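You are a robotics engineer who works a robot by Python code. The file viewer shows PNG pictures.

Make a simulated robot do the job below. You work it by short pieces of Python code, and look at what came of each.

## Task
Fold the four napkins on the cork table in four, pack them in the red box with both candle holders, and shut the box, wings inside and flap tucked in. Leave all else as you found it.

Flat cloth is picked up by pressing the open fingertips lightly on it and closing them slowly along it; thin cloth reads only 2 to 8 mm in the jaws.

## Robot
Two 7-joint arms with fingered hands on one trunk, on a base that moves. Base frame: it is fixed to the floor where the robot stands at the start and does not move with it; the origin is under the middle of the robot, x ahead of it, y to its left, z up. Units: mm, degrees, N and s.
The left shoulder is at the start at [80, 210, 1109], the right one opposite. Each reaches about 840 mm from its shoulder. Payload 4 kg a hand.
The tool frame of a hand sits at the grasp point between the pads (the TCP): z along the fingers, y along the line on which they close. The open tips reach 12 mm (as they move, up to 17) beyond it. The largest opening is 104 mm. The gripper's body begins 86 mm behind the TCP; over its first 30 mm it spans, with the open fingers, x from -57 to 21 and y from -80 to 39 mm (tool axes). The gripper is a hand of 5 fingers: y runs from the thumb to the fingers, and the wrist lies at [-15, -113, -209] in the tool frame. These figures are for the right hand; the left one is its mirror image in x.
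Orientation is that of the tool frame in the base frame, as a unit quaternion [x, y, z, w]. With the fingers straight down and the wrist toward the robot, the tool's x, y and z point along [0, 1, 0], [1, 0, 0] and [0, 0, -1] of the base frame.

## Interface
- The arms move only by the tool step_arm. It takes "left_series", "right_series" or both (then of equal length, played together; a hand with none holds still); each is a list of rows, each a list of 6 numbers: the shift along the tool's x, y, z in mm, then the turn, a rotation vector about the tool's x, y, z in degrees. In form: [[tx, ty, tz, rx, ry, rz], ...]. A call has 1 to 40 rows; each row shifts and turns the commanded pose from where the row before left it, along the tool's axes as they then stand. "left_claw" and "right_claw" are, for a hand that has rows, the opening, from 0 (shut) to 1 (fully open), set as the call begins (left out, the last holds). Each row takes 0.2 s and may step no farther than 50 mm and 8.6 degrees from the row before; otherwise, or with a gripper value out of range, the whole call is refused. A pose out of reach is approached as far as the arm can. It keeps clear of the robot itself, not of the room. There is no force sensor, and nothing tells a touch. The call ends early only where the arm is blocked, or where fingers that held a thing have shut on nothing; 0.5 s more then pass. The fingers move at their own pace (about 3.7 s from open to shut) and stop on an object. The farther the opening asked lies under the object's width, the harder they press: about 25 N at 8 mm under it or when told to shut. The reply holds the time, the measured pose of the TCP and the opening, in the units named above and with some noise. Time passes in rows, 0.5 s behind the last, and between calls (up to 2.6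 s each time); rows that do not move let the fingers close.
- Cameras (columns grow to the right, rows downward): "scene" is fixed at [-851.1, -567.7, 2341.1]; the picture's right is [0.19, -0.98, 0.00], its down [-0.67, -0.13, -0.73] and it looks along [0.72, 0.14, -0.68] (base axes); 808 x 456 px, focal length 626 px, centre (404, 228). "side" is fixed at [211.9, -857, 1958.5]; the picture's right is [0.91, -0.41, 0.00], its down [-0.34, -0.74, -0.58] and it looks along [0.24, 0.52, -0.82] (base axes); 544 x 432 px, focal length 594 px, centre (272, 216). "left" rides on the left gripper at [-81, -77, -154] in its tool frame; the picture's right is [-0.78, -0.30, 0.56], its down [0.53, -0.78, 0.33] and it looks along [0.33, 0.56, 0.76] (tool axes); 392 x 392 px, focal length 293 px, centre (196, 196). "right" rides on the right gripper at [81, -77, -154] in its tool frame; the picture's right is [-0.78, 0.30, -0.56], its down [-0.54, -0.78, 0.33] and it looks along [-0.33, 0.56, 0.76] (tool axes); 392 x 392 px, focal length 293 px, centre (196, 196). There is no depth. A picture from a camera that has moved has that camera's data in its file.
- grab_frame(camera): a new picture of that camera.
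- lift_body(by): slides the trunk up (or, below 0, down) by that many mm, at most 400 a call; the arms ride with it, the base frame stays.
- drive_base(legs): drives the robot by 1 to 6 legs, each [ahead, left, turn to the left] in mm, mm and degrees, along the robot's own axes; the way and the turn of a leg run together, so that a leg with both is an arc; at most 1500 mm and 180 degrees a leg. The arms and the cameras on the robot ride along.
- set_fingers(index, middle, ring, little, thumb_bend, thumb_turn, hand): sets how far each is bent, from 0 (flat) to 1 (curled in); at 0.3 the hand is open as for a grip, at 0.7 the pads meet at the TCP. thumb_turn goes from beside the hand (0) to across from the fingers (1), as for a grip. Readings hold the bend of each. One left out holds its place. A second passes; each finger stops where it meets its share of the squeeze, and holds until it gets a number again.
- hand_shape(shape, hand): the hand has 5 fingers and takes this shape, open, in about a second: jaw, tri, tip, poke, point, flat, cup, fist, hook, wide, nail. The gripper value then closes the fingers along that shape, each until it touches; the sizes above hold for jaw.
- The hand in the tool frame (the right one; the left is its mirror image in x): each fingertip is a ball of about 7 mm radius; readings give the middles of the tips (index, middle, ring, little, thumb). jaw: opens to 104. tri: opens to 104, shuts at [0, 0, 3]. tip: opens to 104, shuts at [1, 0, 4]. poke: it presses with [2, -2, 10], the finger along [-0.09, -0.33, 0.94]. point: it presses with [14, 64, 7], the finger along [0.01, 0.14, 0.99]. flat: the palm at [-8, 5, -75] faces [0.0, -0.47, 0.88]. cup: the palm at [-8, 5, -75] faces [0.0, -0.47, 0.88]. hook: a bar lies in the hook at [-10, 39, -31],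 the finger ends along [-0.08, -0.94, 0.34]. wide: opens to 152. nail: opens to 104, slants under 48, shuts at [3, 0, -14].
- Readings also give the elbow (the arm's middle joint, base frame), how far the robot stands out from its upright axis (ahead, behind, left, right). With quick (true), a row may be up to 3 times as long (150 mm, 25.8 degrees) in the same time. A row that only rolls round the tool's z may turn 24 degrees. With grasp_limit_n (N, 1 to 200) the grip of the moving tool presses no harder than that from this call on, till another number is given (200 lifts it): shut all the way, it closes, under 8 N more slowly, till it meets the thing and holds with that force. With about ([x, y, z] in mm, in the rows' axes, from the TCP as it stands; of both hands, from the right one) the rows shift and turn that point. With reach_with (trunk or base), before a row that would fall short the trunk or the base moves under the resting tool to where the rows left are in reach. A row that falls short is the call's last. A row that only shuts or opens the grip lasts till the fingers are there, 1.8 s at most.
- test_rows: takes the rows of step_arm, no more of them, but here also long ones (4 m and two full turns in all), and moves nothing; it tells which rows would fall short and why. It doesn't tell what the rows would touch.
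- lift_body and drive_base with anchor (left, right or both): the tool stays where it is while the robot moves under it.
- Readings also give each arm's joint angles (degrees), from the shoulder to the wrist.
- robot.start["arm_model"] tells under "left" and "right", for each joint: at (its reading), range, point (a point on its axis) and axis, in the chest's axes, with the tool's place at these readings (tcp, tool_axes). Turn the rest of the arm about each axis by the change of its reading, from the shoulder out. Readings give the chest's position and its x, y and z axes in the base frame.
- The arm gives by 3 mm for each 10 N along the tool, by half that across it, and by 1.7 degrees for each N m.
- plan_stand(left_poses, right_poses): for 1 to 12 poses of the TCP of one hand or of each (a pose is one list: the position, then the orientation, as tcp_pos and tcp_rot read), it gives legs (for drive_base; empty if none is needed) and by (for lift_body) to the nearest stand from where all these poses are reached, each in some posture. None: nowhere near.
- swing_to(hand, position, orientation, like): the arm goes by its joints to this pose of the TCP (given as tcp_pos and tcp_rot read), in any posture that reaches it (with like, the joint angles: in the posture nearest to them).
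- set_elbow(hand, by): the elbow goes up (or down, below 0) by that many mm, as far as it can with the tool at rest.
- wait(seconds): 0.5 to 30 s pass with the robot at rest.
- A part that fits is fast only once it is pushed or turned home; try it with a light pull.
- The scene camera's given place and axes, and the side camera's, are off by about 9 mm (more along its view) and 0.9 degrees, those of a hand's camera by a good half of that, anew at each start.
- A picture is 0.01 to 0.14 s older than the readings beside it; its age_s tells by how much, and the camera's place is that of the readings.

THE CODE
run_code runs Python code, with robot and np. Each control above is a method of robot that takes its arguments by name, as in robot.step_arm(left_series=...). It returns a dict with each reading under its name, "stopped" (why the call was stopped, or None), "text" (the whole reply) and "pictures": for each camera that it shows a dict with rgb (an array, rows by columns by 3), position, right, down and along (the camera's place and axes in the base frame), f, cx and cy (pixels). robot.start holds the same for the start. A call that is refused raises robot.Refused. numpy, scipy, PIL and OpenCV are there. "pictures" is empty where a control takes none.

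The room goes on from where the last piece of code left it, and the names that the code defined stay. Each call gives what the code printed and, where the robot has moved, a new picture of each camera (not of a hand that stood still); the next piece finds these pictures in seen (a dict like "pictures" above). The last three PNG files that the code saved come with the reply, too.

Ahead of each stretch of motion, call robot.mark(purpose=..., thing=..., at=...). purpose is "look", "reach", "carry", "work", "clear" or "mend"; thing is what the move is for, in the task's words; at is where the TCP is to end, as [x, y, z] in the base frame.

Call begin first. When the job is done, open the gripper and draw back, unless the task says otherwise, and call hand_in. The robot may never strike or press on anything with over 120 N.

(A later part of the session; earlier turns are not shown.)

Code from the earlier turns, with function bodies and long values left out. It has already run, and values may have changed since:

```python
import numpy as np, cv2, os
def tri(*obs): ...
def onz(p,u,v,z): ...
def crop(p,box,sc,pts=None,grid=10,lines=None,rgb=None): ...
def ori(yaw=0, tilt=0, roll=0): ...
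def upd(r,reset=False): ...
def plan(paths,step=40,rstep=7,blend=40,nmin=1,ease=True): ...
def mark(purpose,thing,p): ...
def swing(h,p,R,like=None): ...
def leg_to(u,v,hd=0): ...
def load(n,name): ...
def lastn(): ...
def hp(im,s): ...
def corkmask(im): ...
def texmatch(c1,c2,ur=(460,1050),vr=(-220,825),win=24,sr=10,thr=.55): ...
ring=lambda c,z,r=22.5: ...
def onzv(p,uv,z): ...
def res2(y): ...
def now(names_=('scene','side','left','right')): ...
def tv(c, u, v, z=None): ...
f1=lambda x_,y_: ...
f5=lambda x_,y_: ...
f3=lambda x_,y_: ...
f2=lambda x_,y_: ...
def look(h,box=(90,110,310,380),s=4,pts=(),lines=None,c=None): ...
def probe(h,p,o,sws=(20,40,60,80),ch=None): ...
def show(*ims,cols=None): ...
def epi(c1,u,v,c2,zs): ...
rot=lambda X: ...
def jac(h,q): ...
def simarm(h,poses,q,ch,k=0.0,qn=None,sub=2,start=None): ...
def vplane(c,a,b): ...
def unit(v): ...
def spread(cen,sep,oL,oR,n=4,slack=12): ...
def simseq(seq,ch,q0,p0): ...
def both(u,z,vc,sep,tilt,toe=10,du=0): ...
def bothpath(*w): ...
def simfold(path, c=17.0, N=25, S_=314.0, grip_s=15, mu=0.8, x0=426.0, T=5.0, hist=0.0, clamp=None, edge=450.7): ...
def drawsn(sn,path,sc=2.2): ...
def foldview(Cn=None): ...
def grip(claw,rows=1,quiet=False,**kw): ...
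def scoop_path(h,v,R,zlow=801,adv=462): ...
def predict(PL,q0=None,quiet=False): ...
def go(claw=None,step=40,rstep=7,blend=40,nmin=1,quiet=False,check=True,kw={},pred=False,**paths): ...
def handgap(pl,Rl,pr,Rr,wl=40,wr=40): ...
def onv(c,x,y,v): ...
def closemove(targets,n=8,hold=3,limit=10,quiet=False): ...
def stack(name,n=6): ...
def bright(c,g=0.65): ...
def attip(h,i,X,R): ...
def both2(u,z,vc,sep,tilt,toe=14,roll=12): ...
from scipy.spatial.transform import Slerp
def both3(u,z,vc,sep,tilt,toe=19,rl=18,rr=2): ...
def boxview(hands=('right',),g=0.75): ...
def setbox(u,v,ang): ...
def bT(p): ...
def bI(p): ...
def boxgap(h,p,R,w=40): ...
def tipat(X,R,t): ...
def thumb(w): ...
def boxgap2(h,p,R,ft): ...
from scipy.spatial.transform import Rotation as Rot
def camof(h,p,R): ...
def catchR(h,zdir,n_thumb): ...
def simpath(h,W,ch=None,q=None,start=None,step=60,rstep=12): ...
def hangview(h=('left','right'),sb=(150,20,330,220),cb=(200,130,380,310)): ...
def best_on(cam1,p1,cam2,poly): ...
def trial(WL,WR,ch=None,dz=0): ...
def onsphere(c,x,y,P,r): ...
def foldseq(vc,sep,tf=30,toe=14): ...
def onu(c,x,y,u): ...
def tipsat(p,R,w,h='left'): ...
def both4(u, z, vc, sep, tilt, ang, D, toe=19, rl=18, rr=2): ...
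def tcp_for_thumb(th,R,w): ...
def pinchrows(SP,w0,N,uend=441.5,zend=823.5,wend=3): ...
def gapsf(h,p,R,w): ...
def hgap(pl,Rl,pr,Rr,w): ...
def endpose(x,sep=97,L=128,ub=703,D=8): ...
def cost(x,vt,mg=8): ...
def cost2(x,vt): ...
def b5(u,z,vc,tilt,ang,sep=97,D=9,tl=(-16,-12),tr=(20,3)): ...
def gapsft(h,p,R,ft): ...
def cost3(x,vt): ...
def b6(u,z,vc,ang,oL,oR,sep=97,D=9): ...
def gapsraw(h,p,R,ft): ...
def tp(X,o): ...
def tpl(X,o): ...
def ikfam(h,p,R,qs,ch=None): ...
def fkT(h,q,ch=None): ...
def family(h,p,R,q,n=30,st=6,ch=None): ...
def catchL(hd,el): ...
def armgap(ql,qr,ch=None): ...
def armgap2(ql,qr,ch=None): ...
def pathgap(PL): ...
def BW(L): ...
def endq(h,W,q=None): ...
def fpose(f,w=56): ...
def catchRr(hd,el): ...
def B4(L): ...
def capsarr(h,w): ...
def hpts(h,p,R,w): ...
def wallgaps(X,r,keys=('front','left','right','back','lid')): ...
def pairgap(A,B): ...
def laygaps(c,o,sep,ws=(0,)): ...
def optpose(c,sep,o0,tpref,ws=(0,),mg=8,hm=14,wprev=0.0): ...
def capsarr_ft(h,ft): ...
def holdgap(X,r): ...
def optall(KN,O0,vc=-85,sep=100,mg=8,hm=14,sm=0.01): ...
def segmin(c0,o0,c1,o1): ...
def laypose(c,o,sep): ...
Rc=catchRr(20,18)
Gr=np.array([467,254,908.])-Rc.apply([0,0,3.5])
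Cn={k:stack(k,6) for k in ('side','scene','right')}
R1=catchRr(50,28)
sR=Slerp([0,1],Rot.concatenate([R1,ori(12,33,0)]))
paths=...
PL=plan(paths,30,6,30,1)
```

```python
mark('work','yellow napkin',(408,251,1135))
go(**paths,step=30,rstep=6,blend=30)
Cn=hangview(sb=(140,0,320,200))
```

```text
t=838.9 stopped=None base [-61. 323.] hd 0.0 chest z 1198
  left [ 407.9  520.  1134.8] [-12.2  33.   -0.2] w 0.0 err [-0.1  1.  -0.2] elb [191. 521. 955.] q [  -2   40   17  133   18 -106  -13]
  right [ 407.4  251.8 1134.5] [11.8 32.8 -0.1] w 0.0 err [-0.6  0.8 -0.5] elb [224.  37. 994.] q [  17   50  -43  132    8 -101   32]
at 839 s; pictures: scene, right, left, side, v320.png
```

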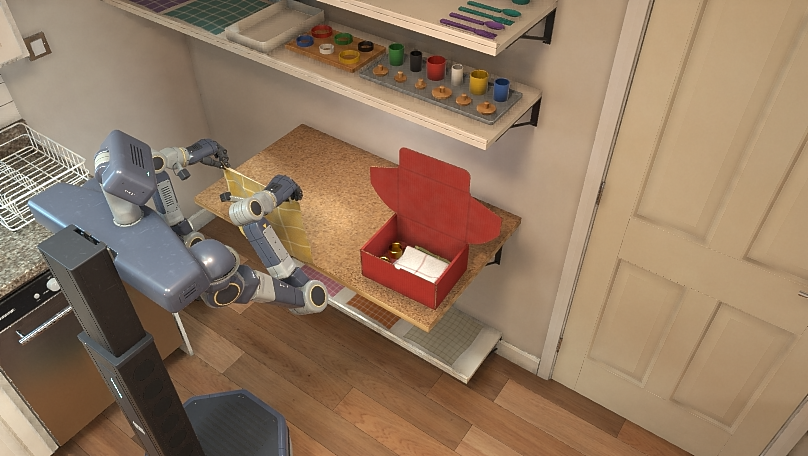

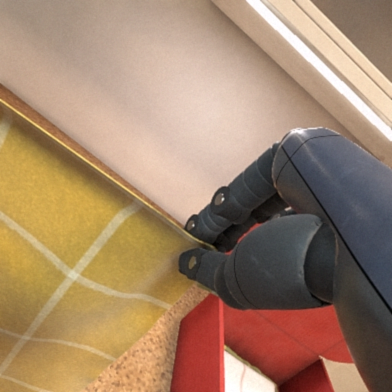

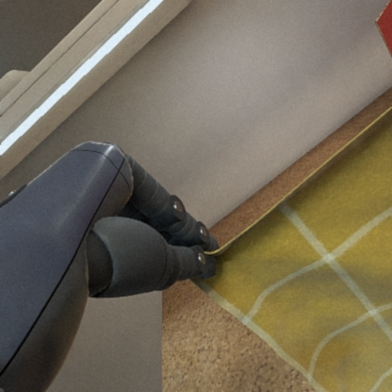

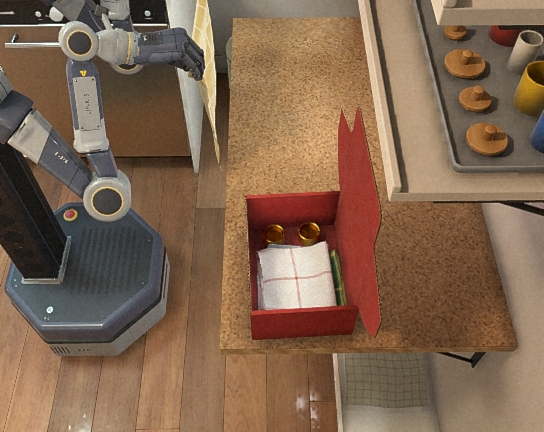

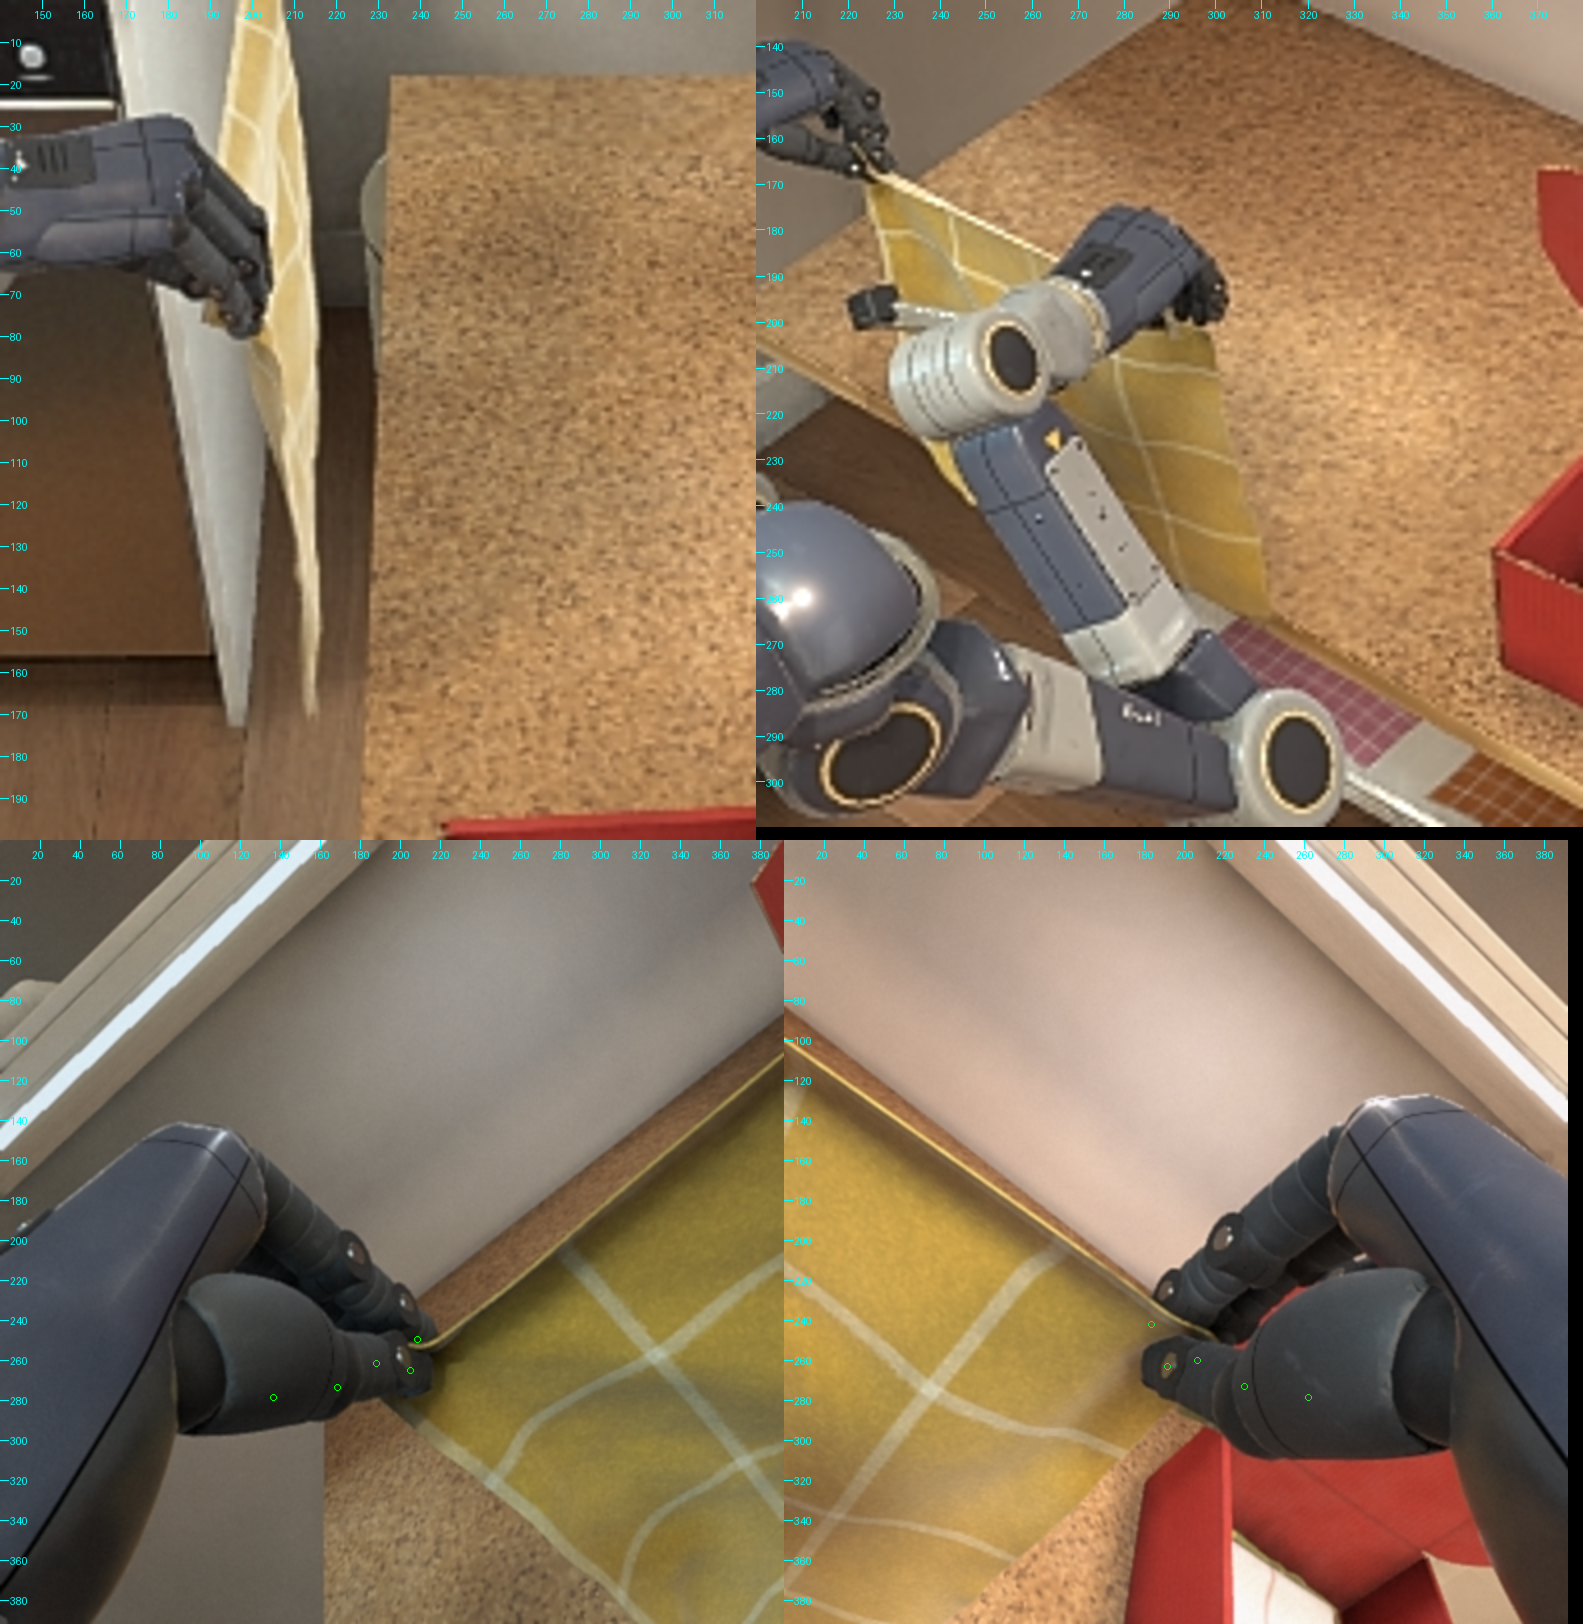

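```python
Cn={k:stack(k,6) for k in ('side','scene','left','right')}
show(crop(Cn['side'],(180,0,250,190),5),crop(Cn['scene'],(215,150,325,280),7.3),cols=2)
```

```text
at 841 s; pictures: v321.png
```

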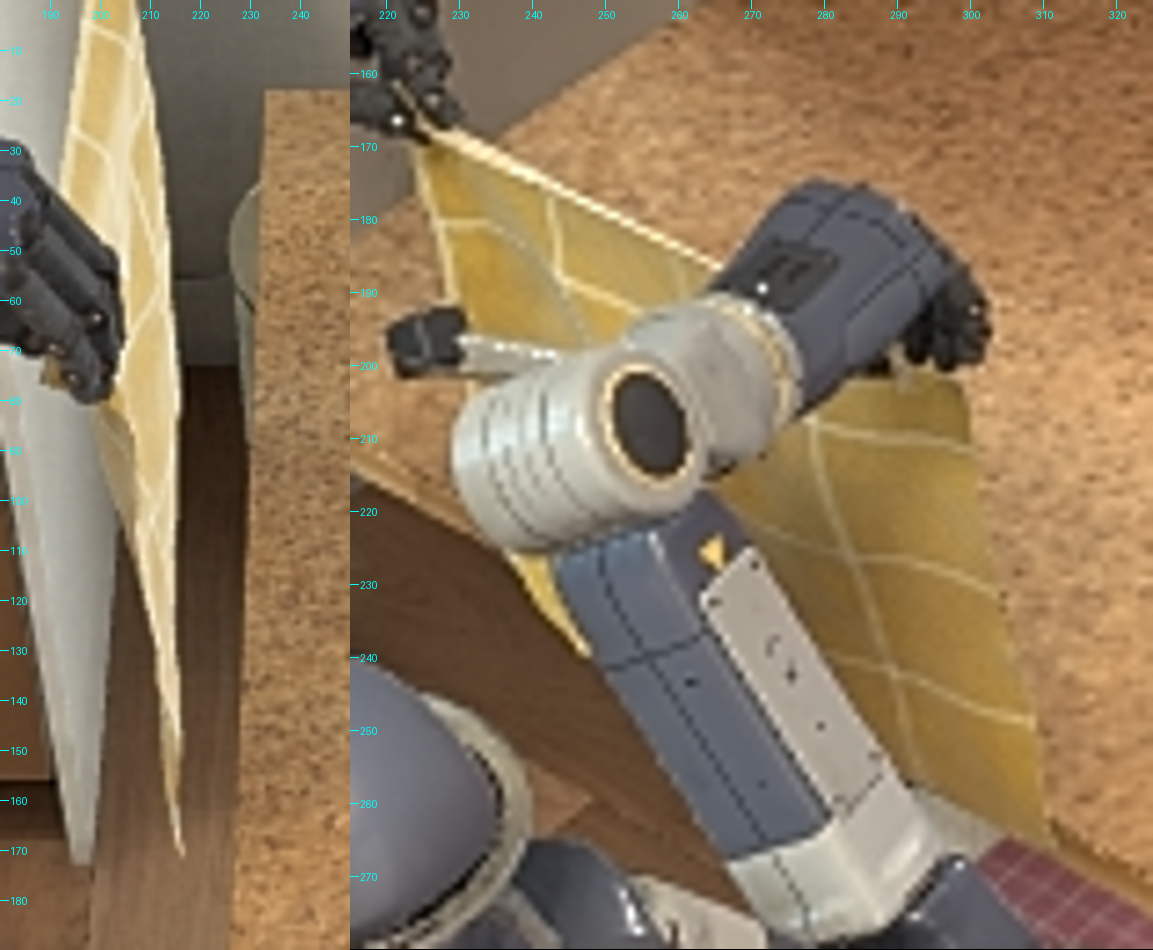

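```python
print('RB',tri((Cn['side'],216.5,171),(Cn['scene'],311,266)))
print('right edge',[onu(Cn['scene'],*q,u).round() for q,u in [((299.5,203),412),((300.5,211.5),414),((304.5,231),420),((308.5,249),424)]])
print('left edge',[onu(Cn['scene'],*q,u).round() for q,u in [((224,171),408),((227,181),405),((247,240),418)]])
print(tri((Cn['right'],171,306),(Cn['scene'],300.5,211.5)),tri((Cn['left'],245,320),(Cn['scene'],227,181)))
print(tri((Cn['right'],72,275),(Cn['scene'],278,207)),tri((Cn['left'],327,258),(Cn['scene'],244,188)))
print(tri((Cn['left'],281,202),(Cn['scene'],242.5,176)))
```

```text
RB (array([427. , 221.4, 835.5]), [0.3, 0.3])
right edge [array([ 412.,  213., 1124.]), array([ 414.,  216., 1087.]), array([ 420.,  219., 1001.]), array([424., 218., 919.])]
left edge [array([ 408.,  537., 1102.]), array([ 405.,  530., 1066.]), array([418., 519., 796.])]
(array([ 426.8,  229.7, 1073.4]), [1.6, 1.6]) (array([ 405.3,  529.5, 1068.6]), [1.7, 1.7])
(array([ 401.8,  300.2, 1072. ]), [0.1, 0.1]) (array([ 410.5,  457.4, 1068.2]), [0.5, 0.5])
(array([ 415.7,  457.1, 1118.5]), [4.4, 4.4])
at 841 s; pictures: none, as the robot has not moved
```

```python
mark('work','yellow napkin',(710,385,868))
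upd(robot.lift_body(by=-85),True)
go(**BW([(540,925,385,270,25,14),(710,868,385,270,25,14)]),step=30,pred=True)
Cn=foldview()
```

```text
pred left q [ -1  54  14  51  17 -48 -33] elb [247. 526. 920.] counter gap 282 table/box gap 155 margins [102  70 131  16 146  12 139] max j6 -48 min j2 32
 pred right q [  9  60 -44  50  24 -38  15] elb [263.  62. 949.] counter gap 748 table/box gap 116 margins [ 84  64 100  17 140  18 140] max j6 -38 min j2 41
t=846.0 stopped=None base [-61. 323.] hd 0.0 chest z 1112
  left [710.5 519.5 866. ] [-13.9  25.1  -0.1] w 0.0 err [ 0.5 -0.5 -2. ] elb [244. 527. 917.] q [ -1  53  13  52  18 -48 -32]
  right [710.1 250.8 867.6] [14.3 24.9 -0.1] w 0.0 err [ 0.1  0.8 -0.4] elb [262.  61. 946.] q [  9  59 -43  51  23 -39  15]
at 846 s; pictures: scene, right, left, side, v322.png
```

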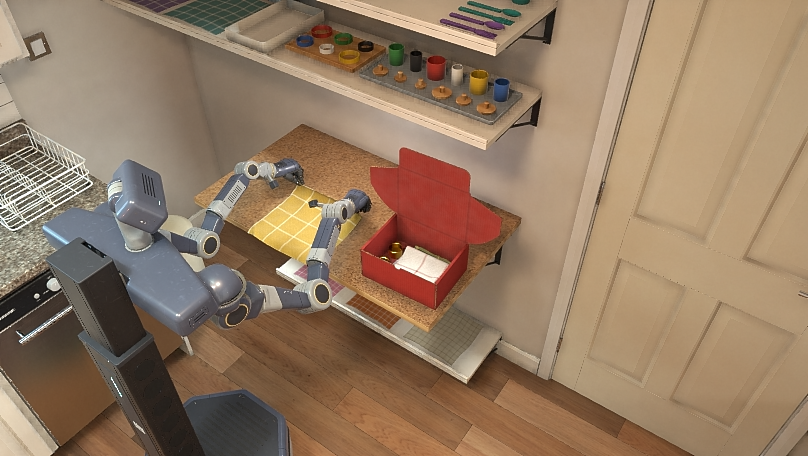

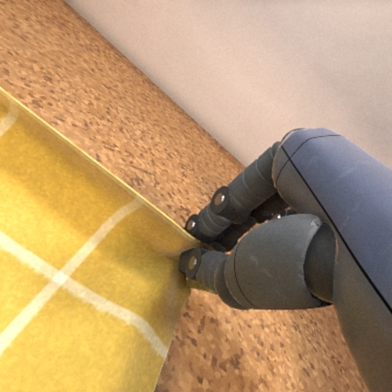

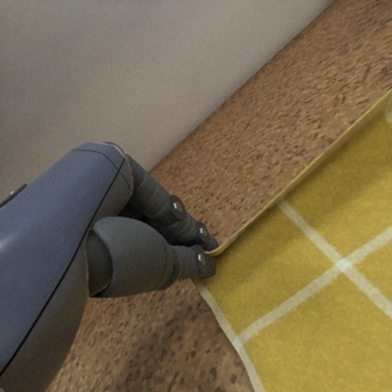

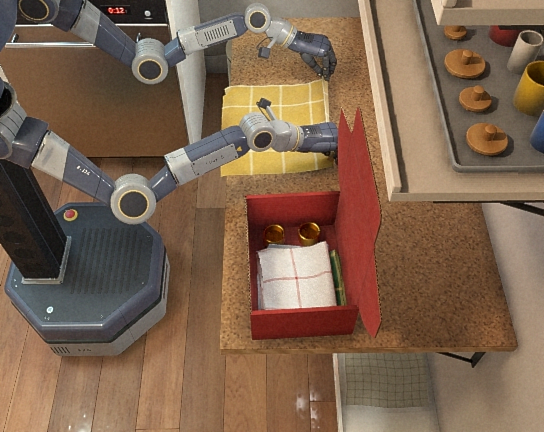

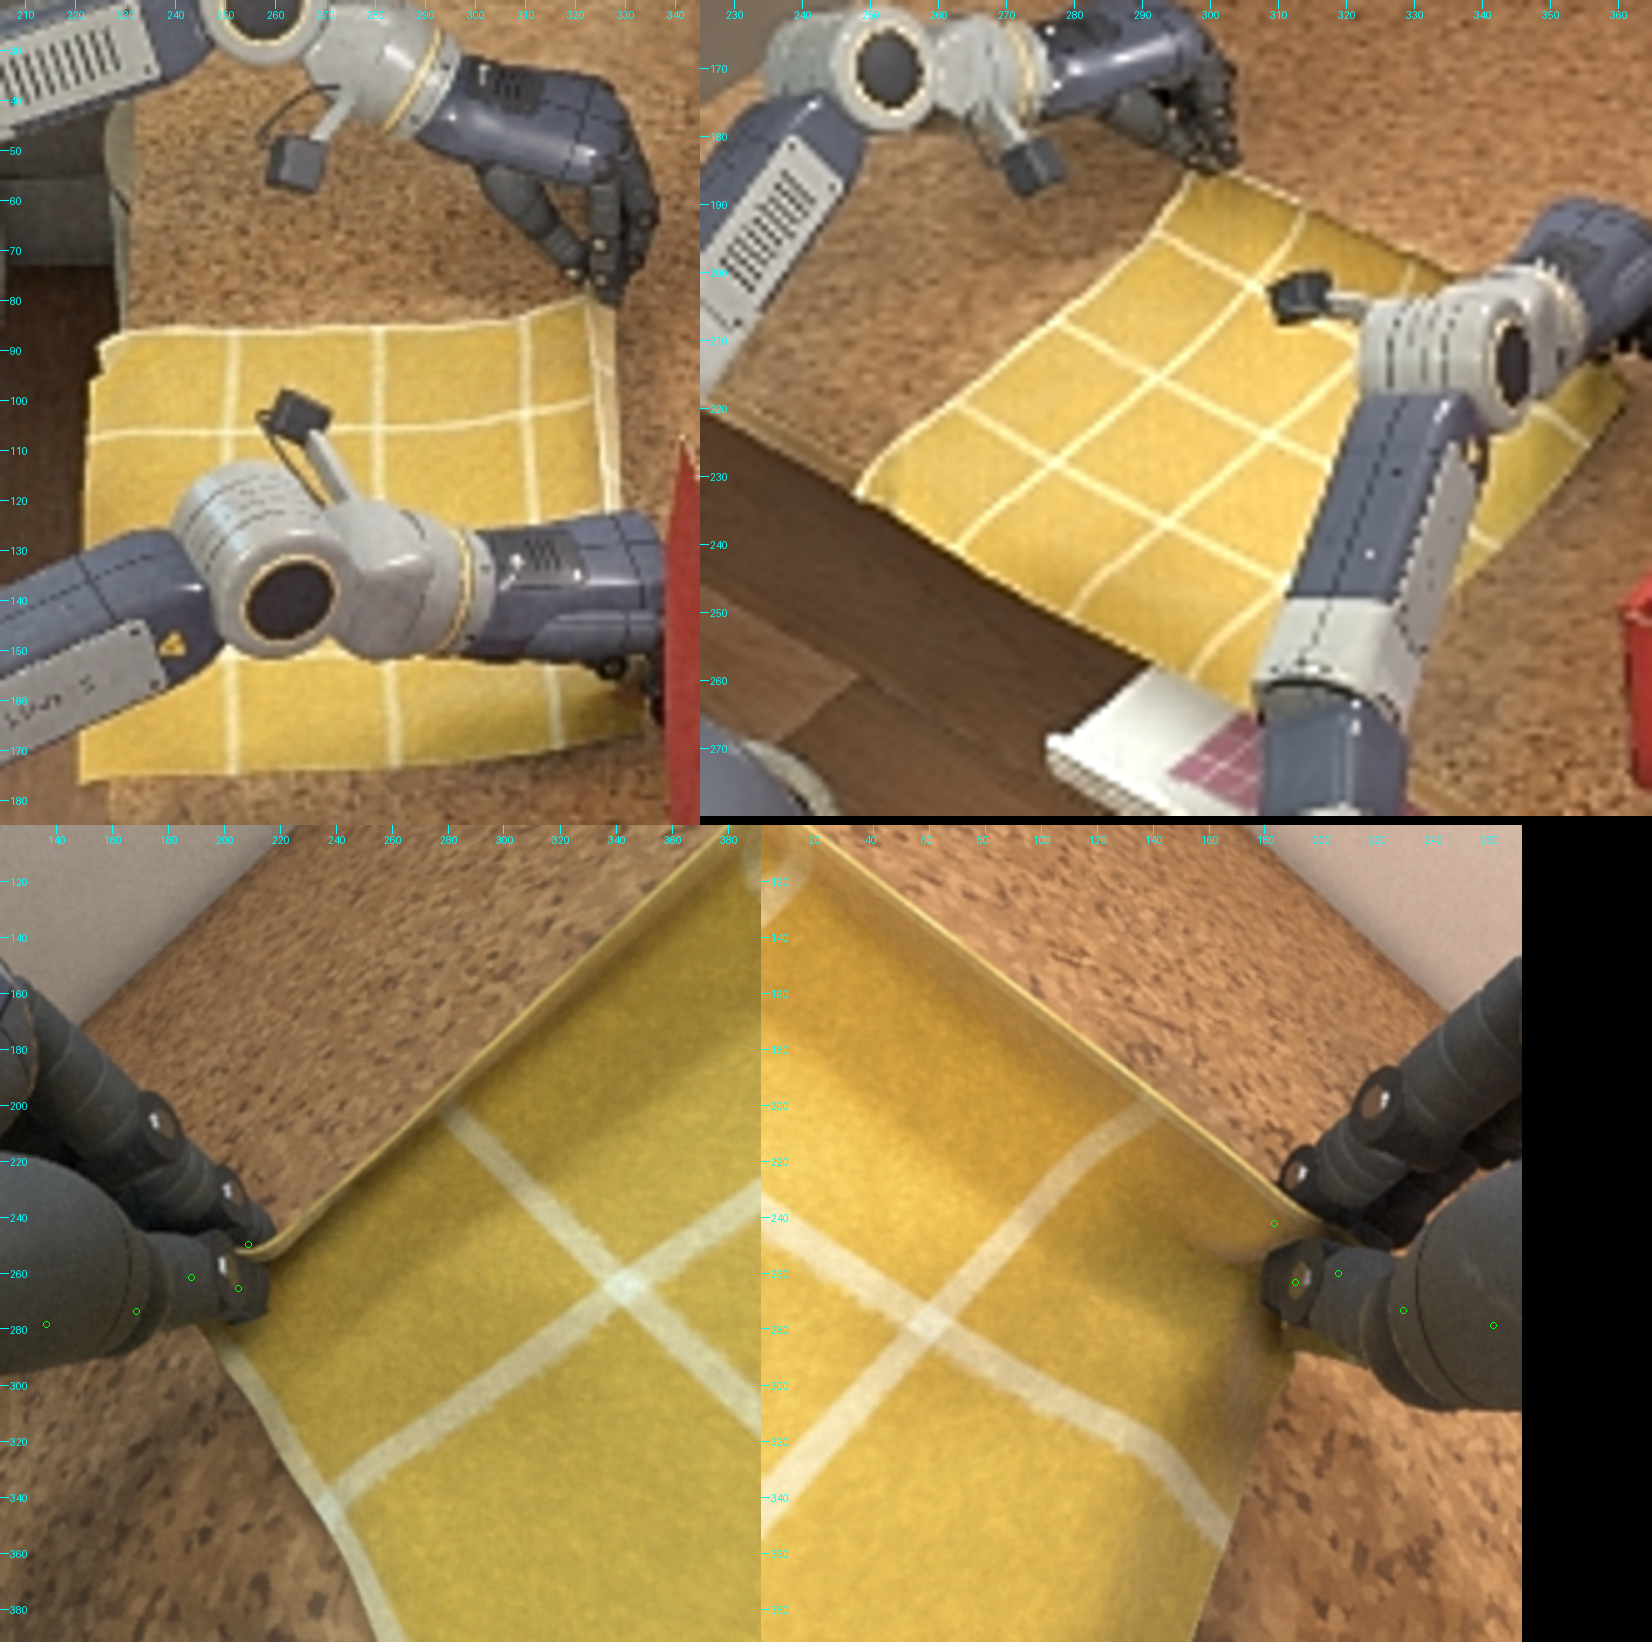

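```python
Cn={k:stack(k,10) for k in ('side','scene')}
show(crop(Cn['side'],(212,75,252,115),20),crop(Cn['scene'],(238,212,278,252),20),cols=2)
print([onz(Cn['side'],*q,z).round() for q,z in [((221,176.5),816),((222.5,108),814),((224.5,89),814),((251.5,174.5),820),((251.5,86),820),((280.5,85),820),((284,173.5),820)]])
print(tri((Cn['side'],224.5,89.5),(Cn['scene'],248,233)),tri((Cn['side'],222.5,108),(Cn['scene'],262.5,240.5)))
```

```text
[array([437., 220., 816.]), array([432., 456., 814.]), array([435., 529., 814.]), array([511., 222., 820.]), array([509., 533., 820.]), array([589., 536., 820.]), array([591., 224., 820.])]
(array([434.7, 527.5, 813.2]), [0.0, 0.0]) (array([432.4, 451.9, 819.1]), [0.9, 0.9])
at 846 s; pictures: v323.png
```

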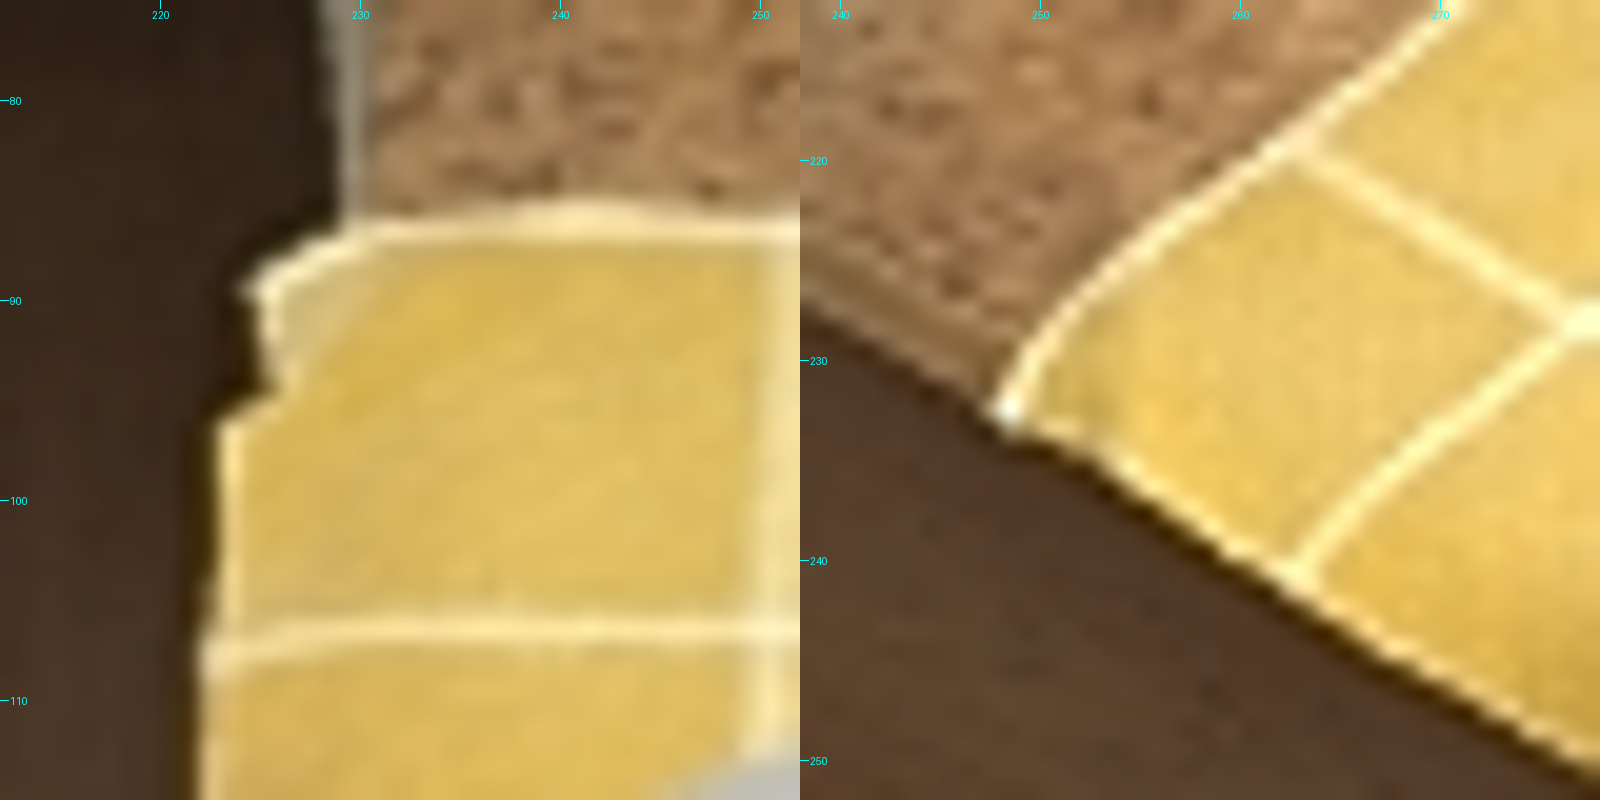

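```python
mark('work','yellow napkin',(457,385,841))
go(**BW([(652,905,385,270,30,14),(575,900,385,270,35,13),(515,868,385,270,38,12,-1),(457,841,385,270,38,12,-1.5)]),step=22,blend=25,pred=True)
Cn=foldview()
```

```text
pred left q [ -6  -4  17 114  34 -41 -32] elb [-26. 534. 814.] counter gap 274 table/box gap 156 margins [101  62 130  33 130  59 140] max j6 -41 min j2 -4
 pred right q [ 35  -4 -51 113  -8 -35   4] elb [-18. 121. 814.] counter gap 687 table/box gap 120 margins [ 72  62  95  34 142  67 149] max j6 -35 min j2 -4
t=849.8 stopped=None base [-61. 323.] hd 0.0 chest z 1113
  left [456.  519.6 839.8] [-11.9  38.1   0.3] w 0.0 err [ 0.5 -0.4 -1.2] elb [-27. 532. 815.] q [ -5  -4  15 114  35 -41 -33]
  right [458.8 250.  840.7] [12.3 38.1 -0.3] w 0.0 err [ 0.3  0.  -0.3] elb [-19. 117. 814.] q [ 32  -4 -48 112  -8 -35   5]
at 850 s; pictures: scene, right, left, side, v324.png
```

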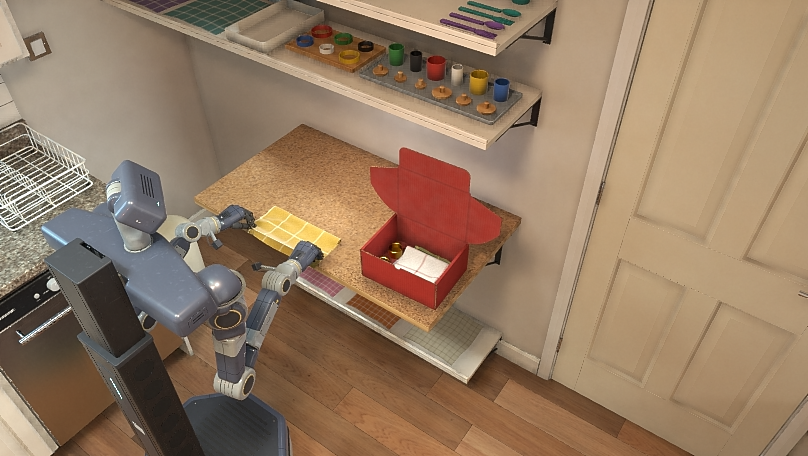

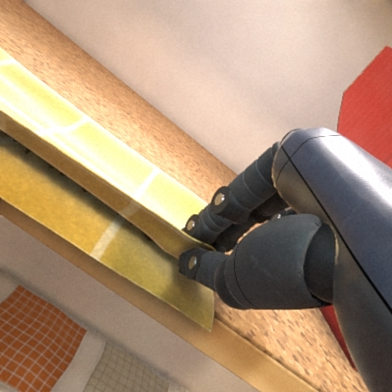

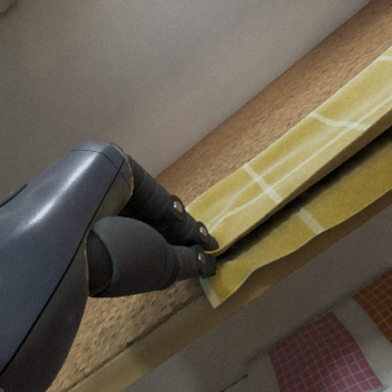

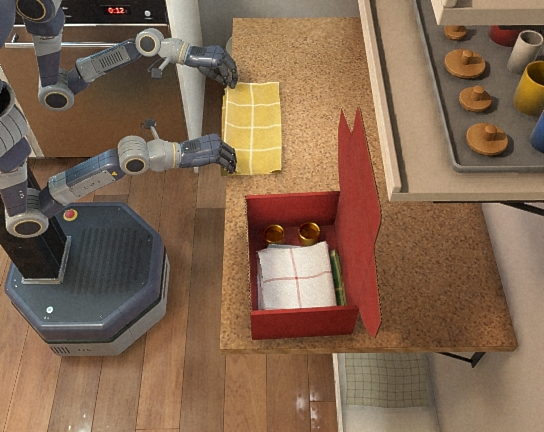

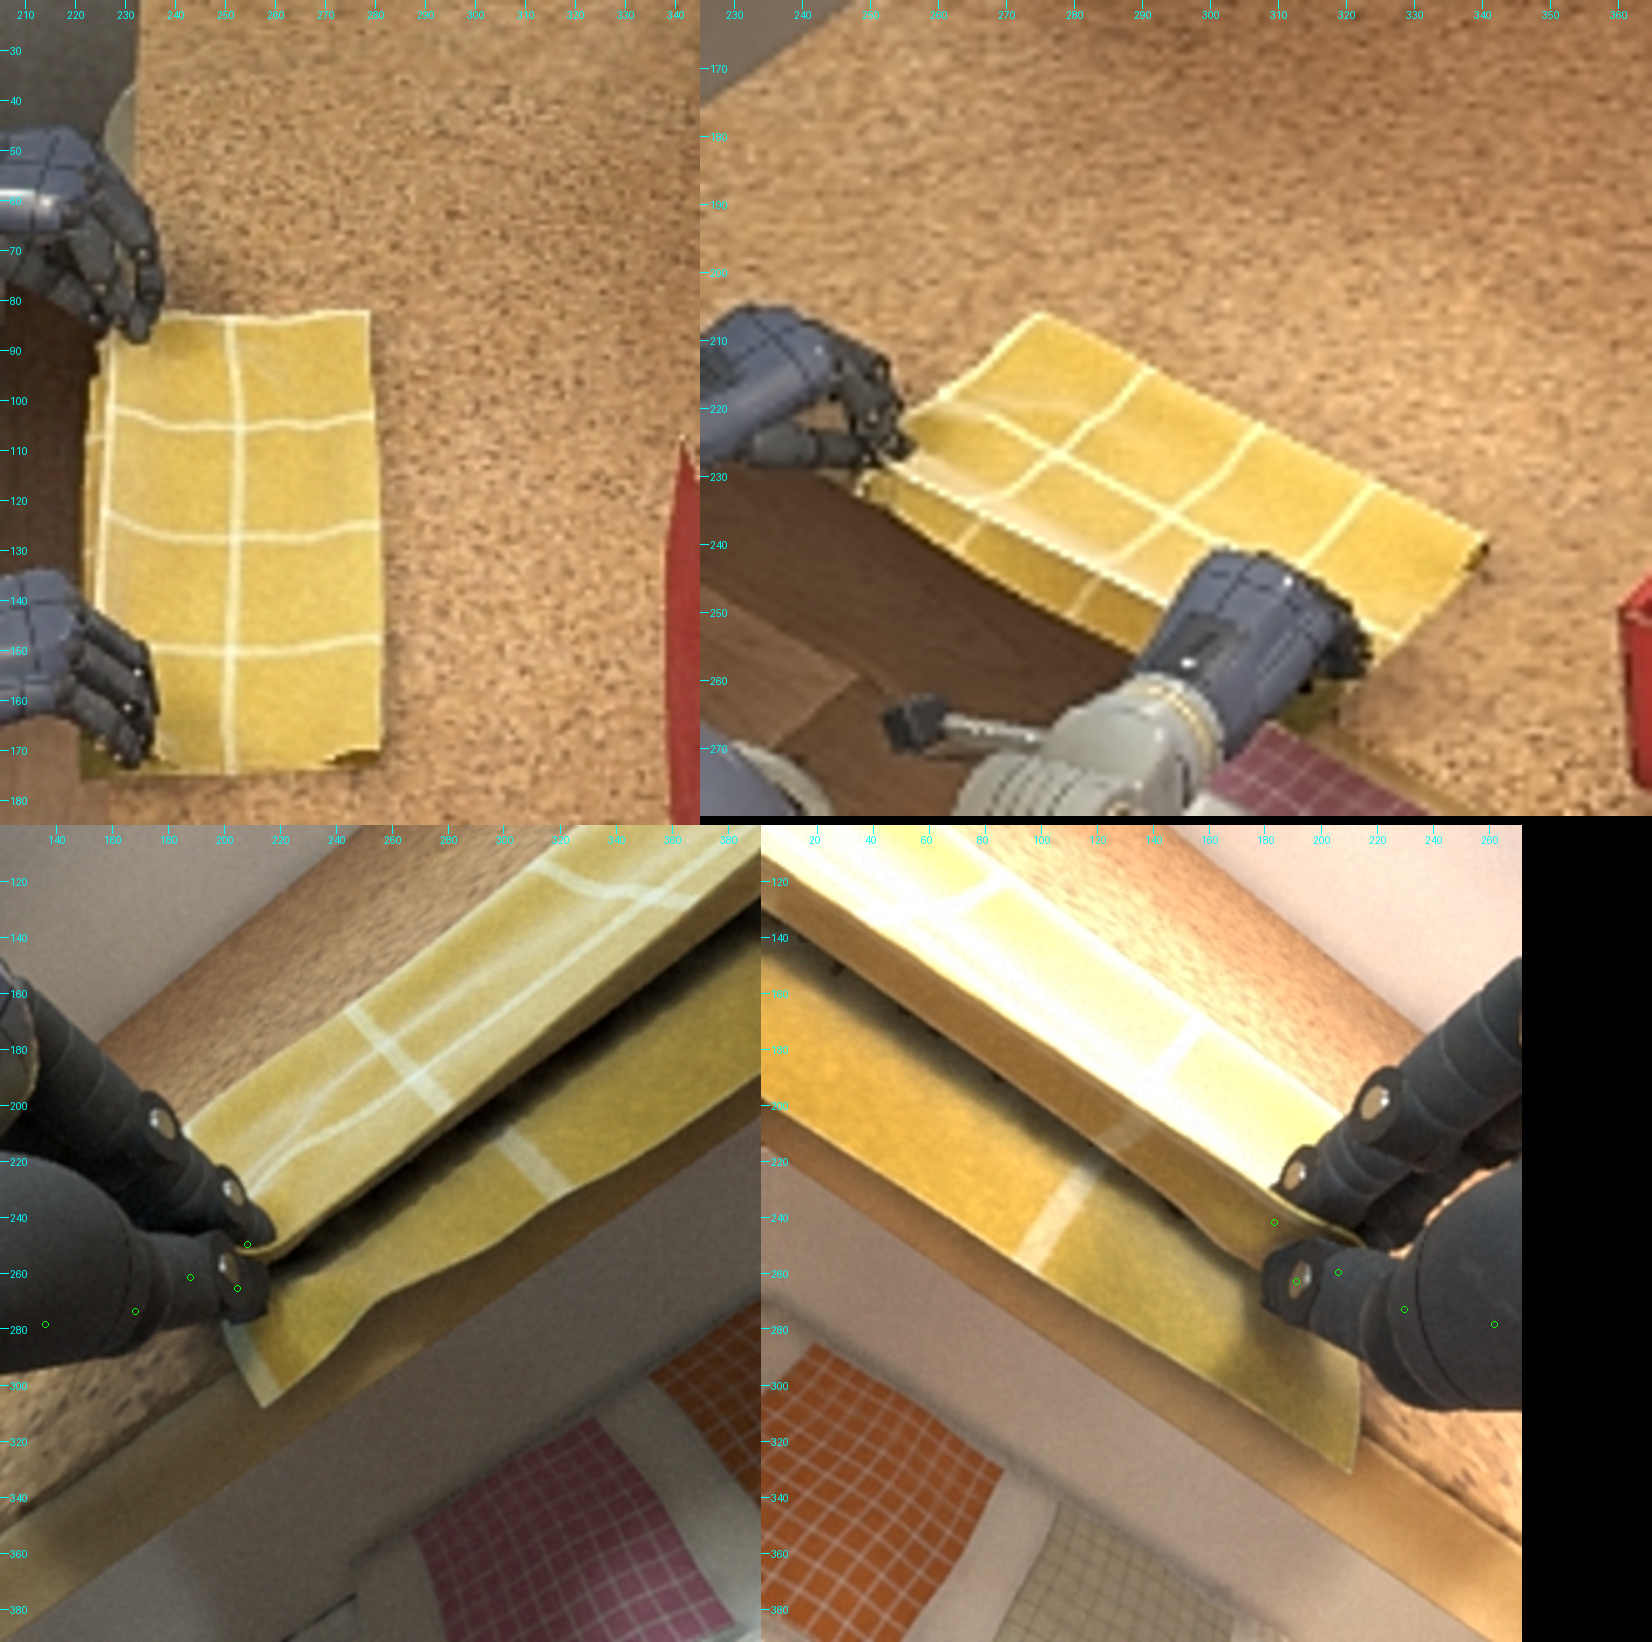

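```python
print('near right',tri((Cn['right'],210,331),(Cn['side'],221,176)),'near left',tri((Cn['left'],214,308),(Cn['side'],224.5,89.5)))
mark('clear','yellow napkin',(405,385,848))
go(**BW([(453,841.5,385,270,38,12,-1.5),(408,847,385,270,38,12,0)]),claw={'left':0.3,'right':0.3},step=[0.9,15],blend=2)
Cn=foldview()
```

```text
near right (array([436.8, 220. , 817.5]), [0.1, 0.1]) near left (array([434.9, 528.6, 813.6]), [1.1, 1.1])
t=853.4 stopped=None base [-61. 323.] hd 0.0 chest z 1113
  left [408.9 518.3 845.7] [-11.9  38.1   0.3] w 32.5 err [ 0.9 -1.7 -1.3] elb [-78. 535. 827.] q [ -4 -14  15 122  37 -39 -32]
  right [408.6 250.1 846.7] [12.4 38.1 -0.1] w 30.9 err [ 0.6  0.1 -0.3] elb [-80. 155. 831.] q [ 31 -18 -44 121  -5 -33  -8]
at 853 s; pictures: scene, right, left, side, v325.png
```

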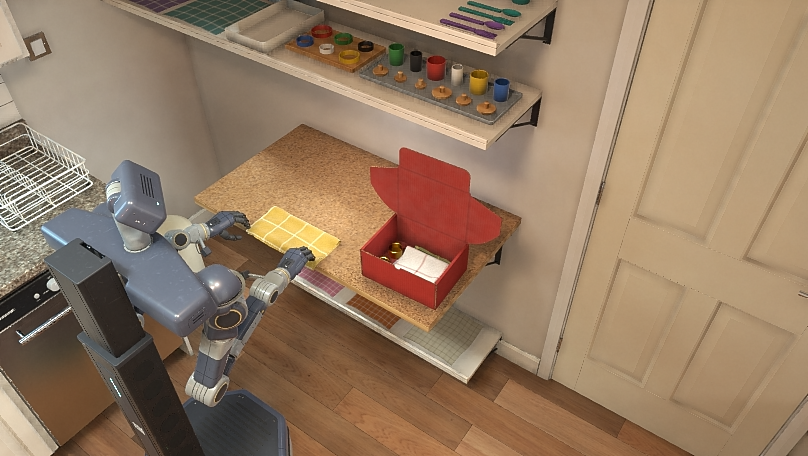

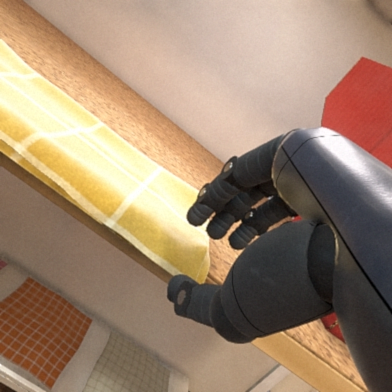

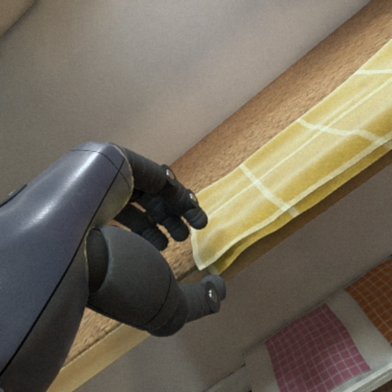

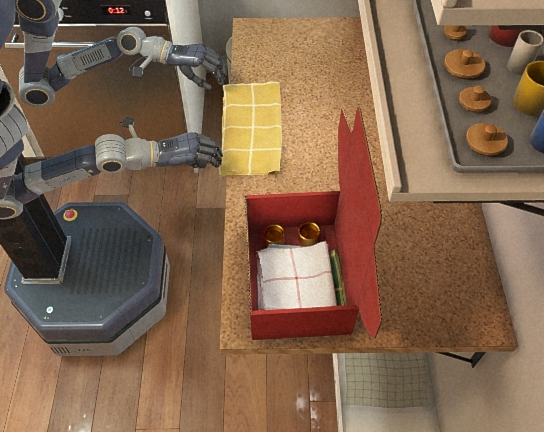

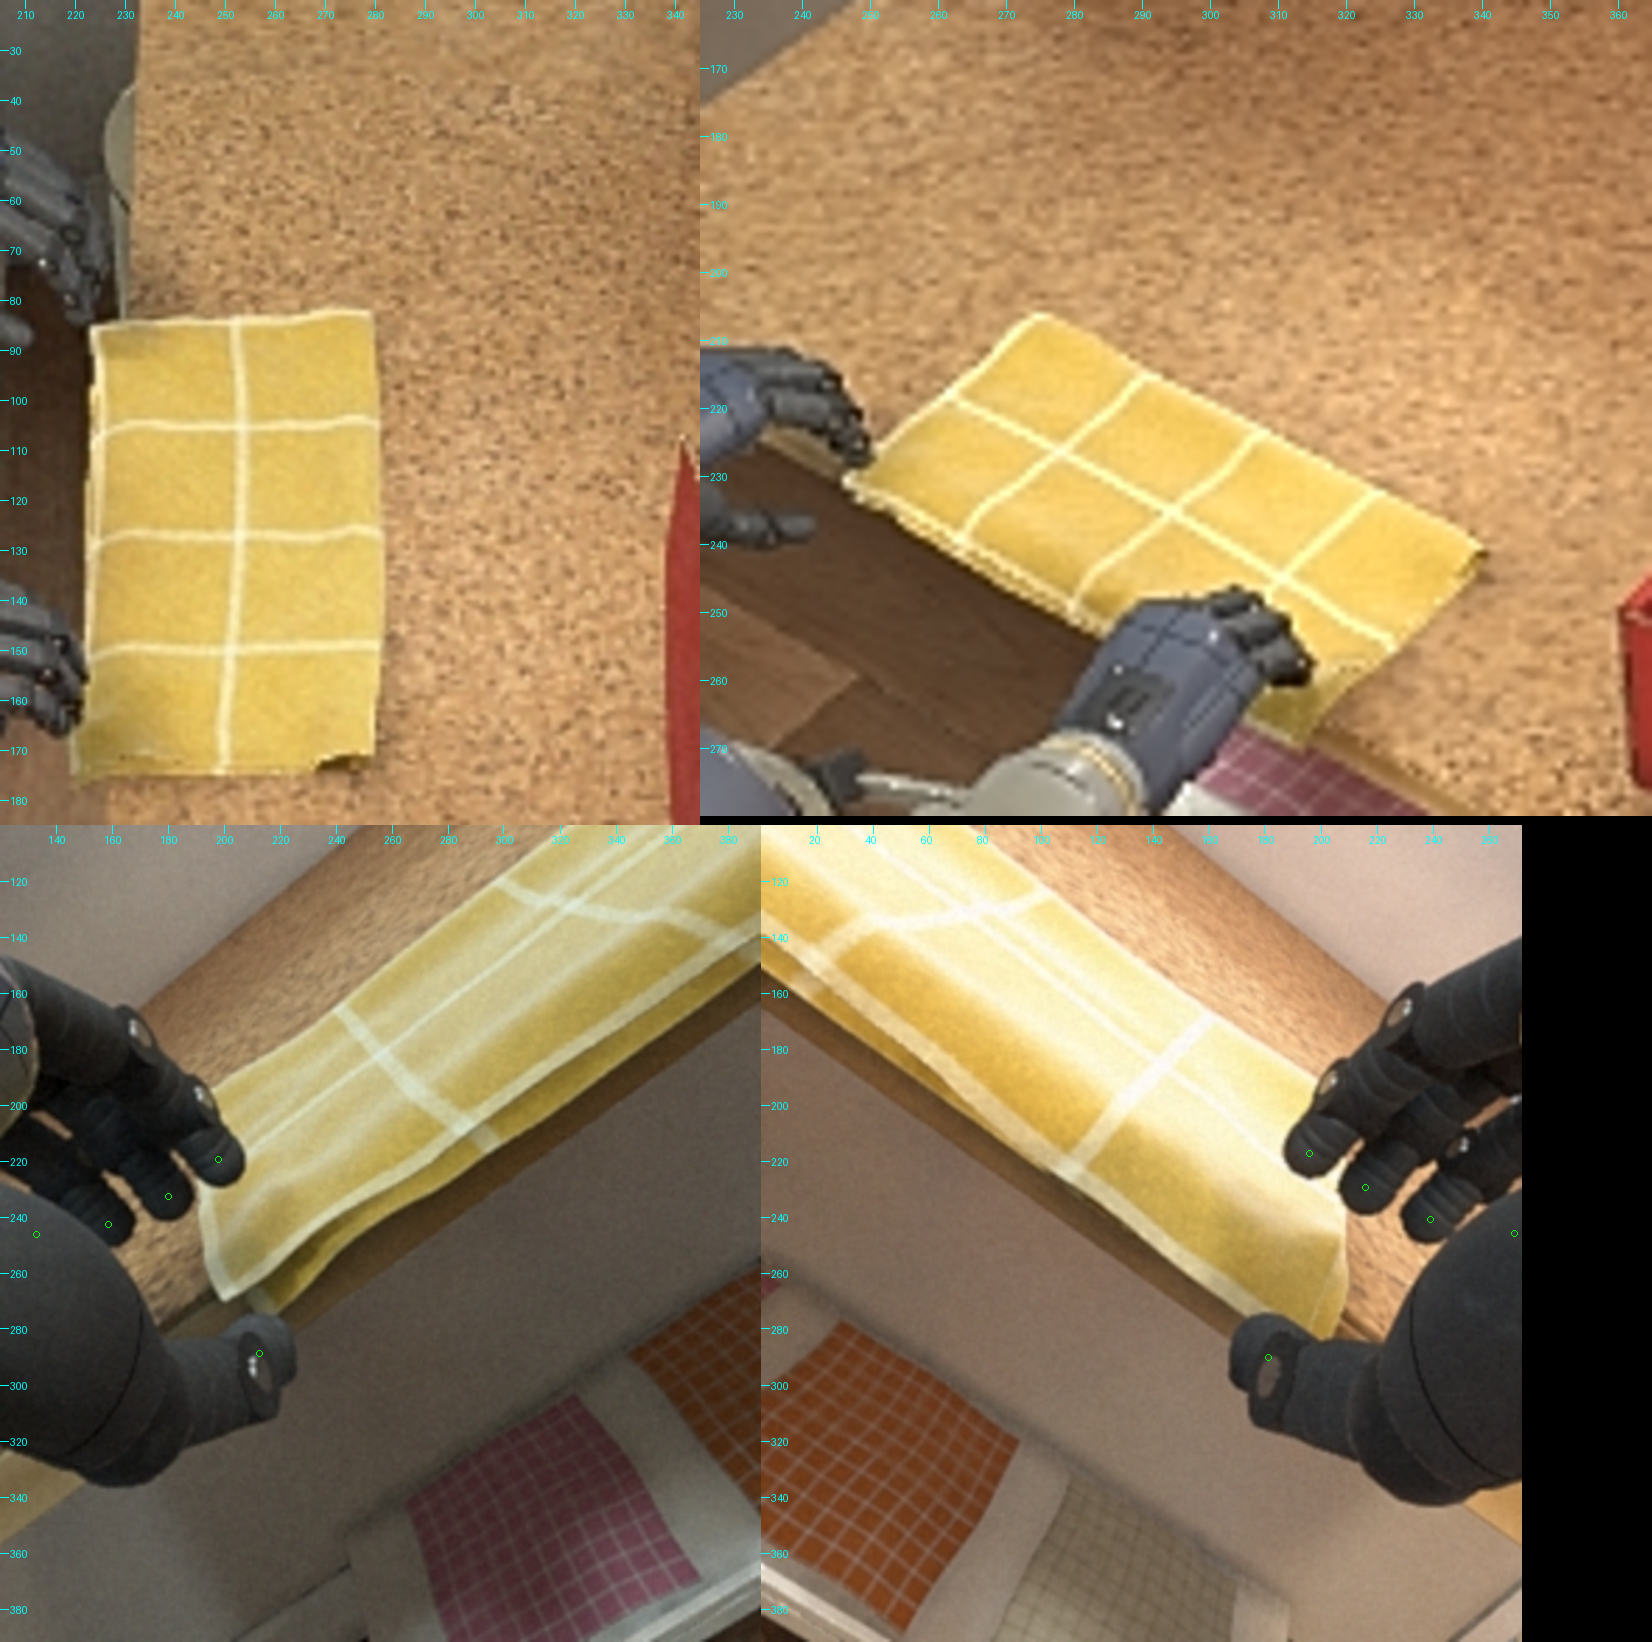

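```python
print(tri((Cn['side'],219,175),(Cn['scene'],313,269.5)),tri((Cn['right'],110,227),(Cn['side'],222,152)))
Rp=ori(8,48,0);vP=241
Pre=tcp_for_thumb((412,vP,800),Rp,38);print(Pre.round(1))
paths=dict(left=[((425,420,875),ori(-2,26,0)),((420,290,858),ori(8,40,0)),(Pre,Rp)],
           right=[((420,170,900),ori(12,28,15)),((415,100,955),ori(10,22,35)),((406,72,982),ori(10,22,45))])
PL=plan(paths,35,7,30,1);predict(PL);pathgap(PL)
print([ (tipsat(p,R,38,'left')[:,[0,2]].round().astype(int).tolist()) for p,R in PL['left']])
```

```text
(array([431.6, 220.8, 817.4]), [1.8, 1.8]) (array([435.5, 300.5, 812.2]), [1.1, 1.1])
[427.3 243.2 822.4]
 pred left q [-37  18 -30  81 -74 -75  81] elb [ 82. 498. 822.] counter gap 267 table/box gap 296 margins [ 70  54 117  22  90  40  91] max j6 -41 min j2 -12
 pred right q [ 52  28 -14 112  67 -91  13] elb [ 88.  16. 839.] counter gap 657 table/box gap 290 margins [ 55  51 105  21  97  24 159] max j6 -39 min j2 -15
[121, 114, 109, 105, 110, 122, 141, 136, 124, 118] worst pair (9, 9)
[[[433, 863], [436, 863], [391, 832]], [[439, 869], [441, 869], [395, 841]], [[445, 877], [447, 877], [399, 852]], [[449, 880], [449, 880], [402, 857]], [[448, 879], [448, 879], [402, 852]], [[446, 876], [445, 876], [402, 846]], [[445, 872], [443, 872], [402, 840]], [[445, 860], [443, 860], [405, 825]], [[448, 845], [445, 845], [410, 808]], [[449, 839], [446, 839], [412, 800]]]
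at 853 s; pictures: none, as the robot has not moved
```

```python
mark('reach','yellow napkin',(448,242,833))
go(**paths,claw={'left':0.365,'right':0.365},step=35,blend=30)
Cn={k:stack(k,5) for k in ('side','scene','left')}
show(crop(Cn['side'],(195,120,295,200),8),look('left',(100,130,360,390),3.4,c=bright(Cn['left'],.8)),cols=2)
```

```text
t=856.7 stopped=None base [-61. 323.] hd 0.0 chest z 1112
  left [428.6 242.1 821.5] [ 8.1 47.9  0.3] w 37.6 err [ 1.3 -1.  -0.9] elb [ 77. 495. 821.] q [-39  17 -26  82 -75 -75  81]
  right [406.3  71.2 981.7] [10.4 22.2 45. ] w 37.2 err [ 0.3 -0.8 -0.3] elb [ 88.  14. 838.] q [ 52  28 -15 113  68 -90  14]
at 857 s; pictures: scene, right, left, side, v326.png
```

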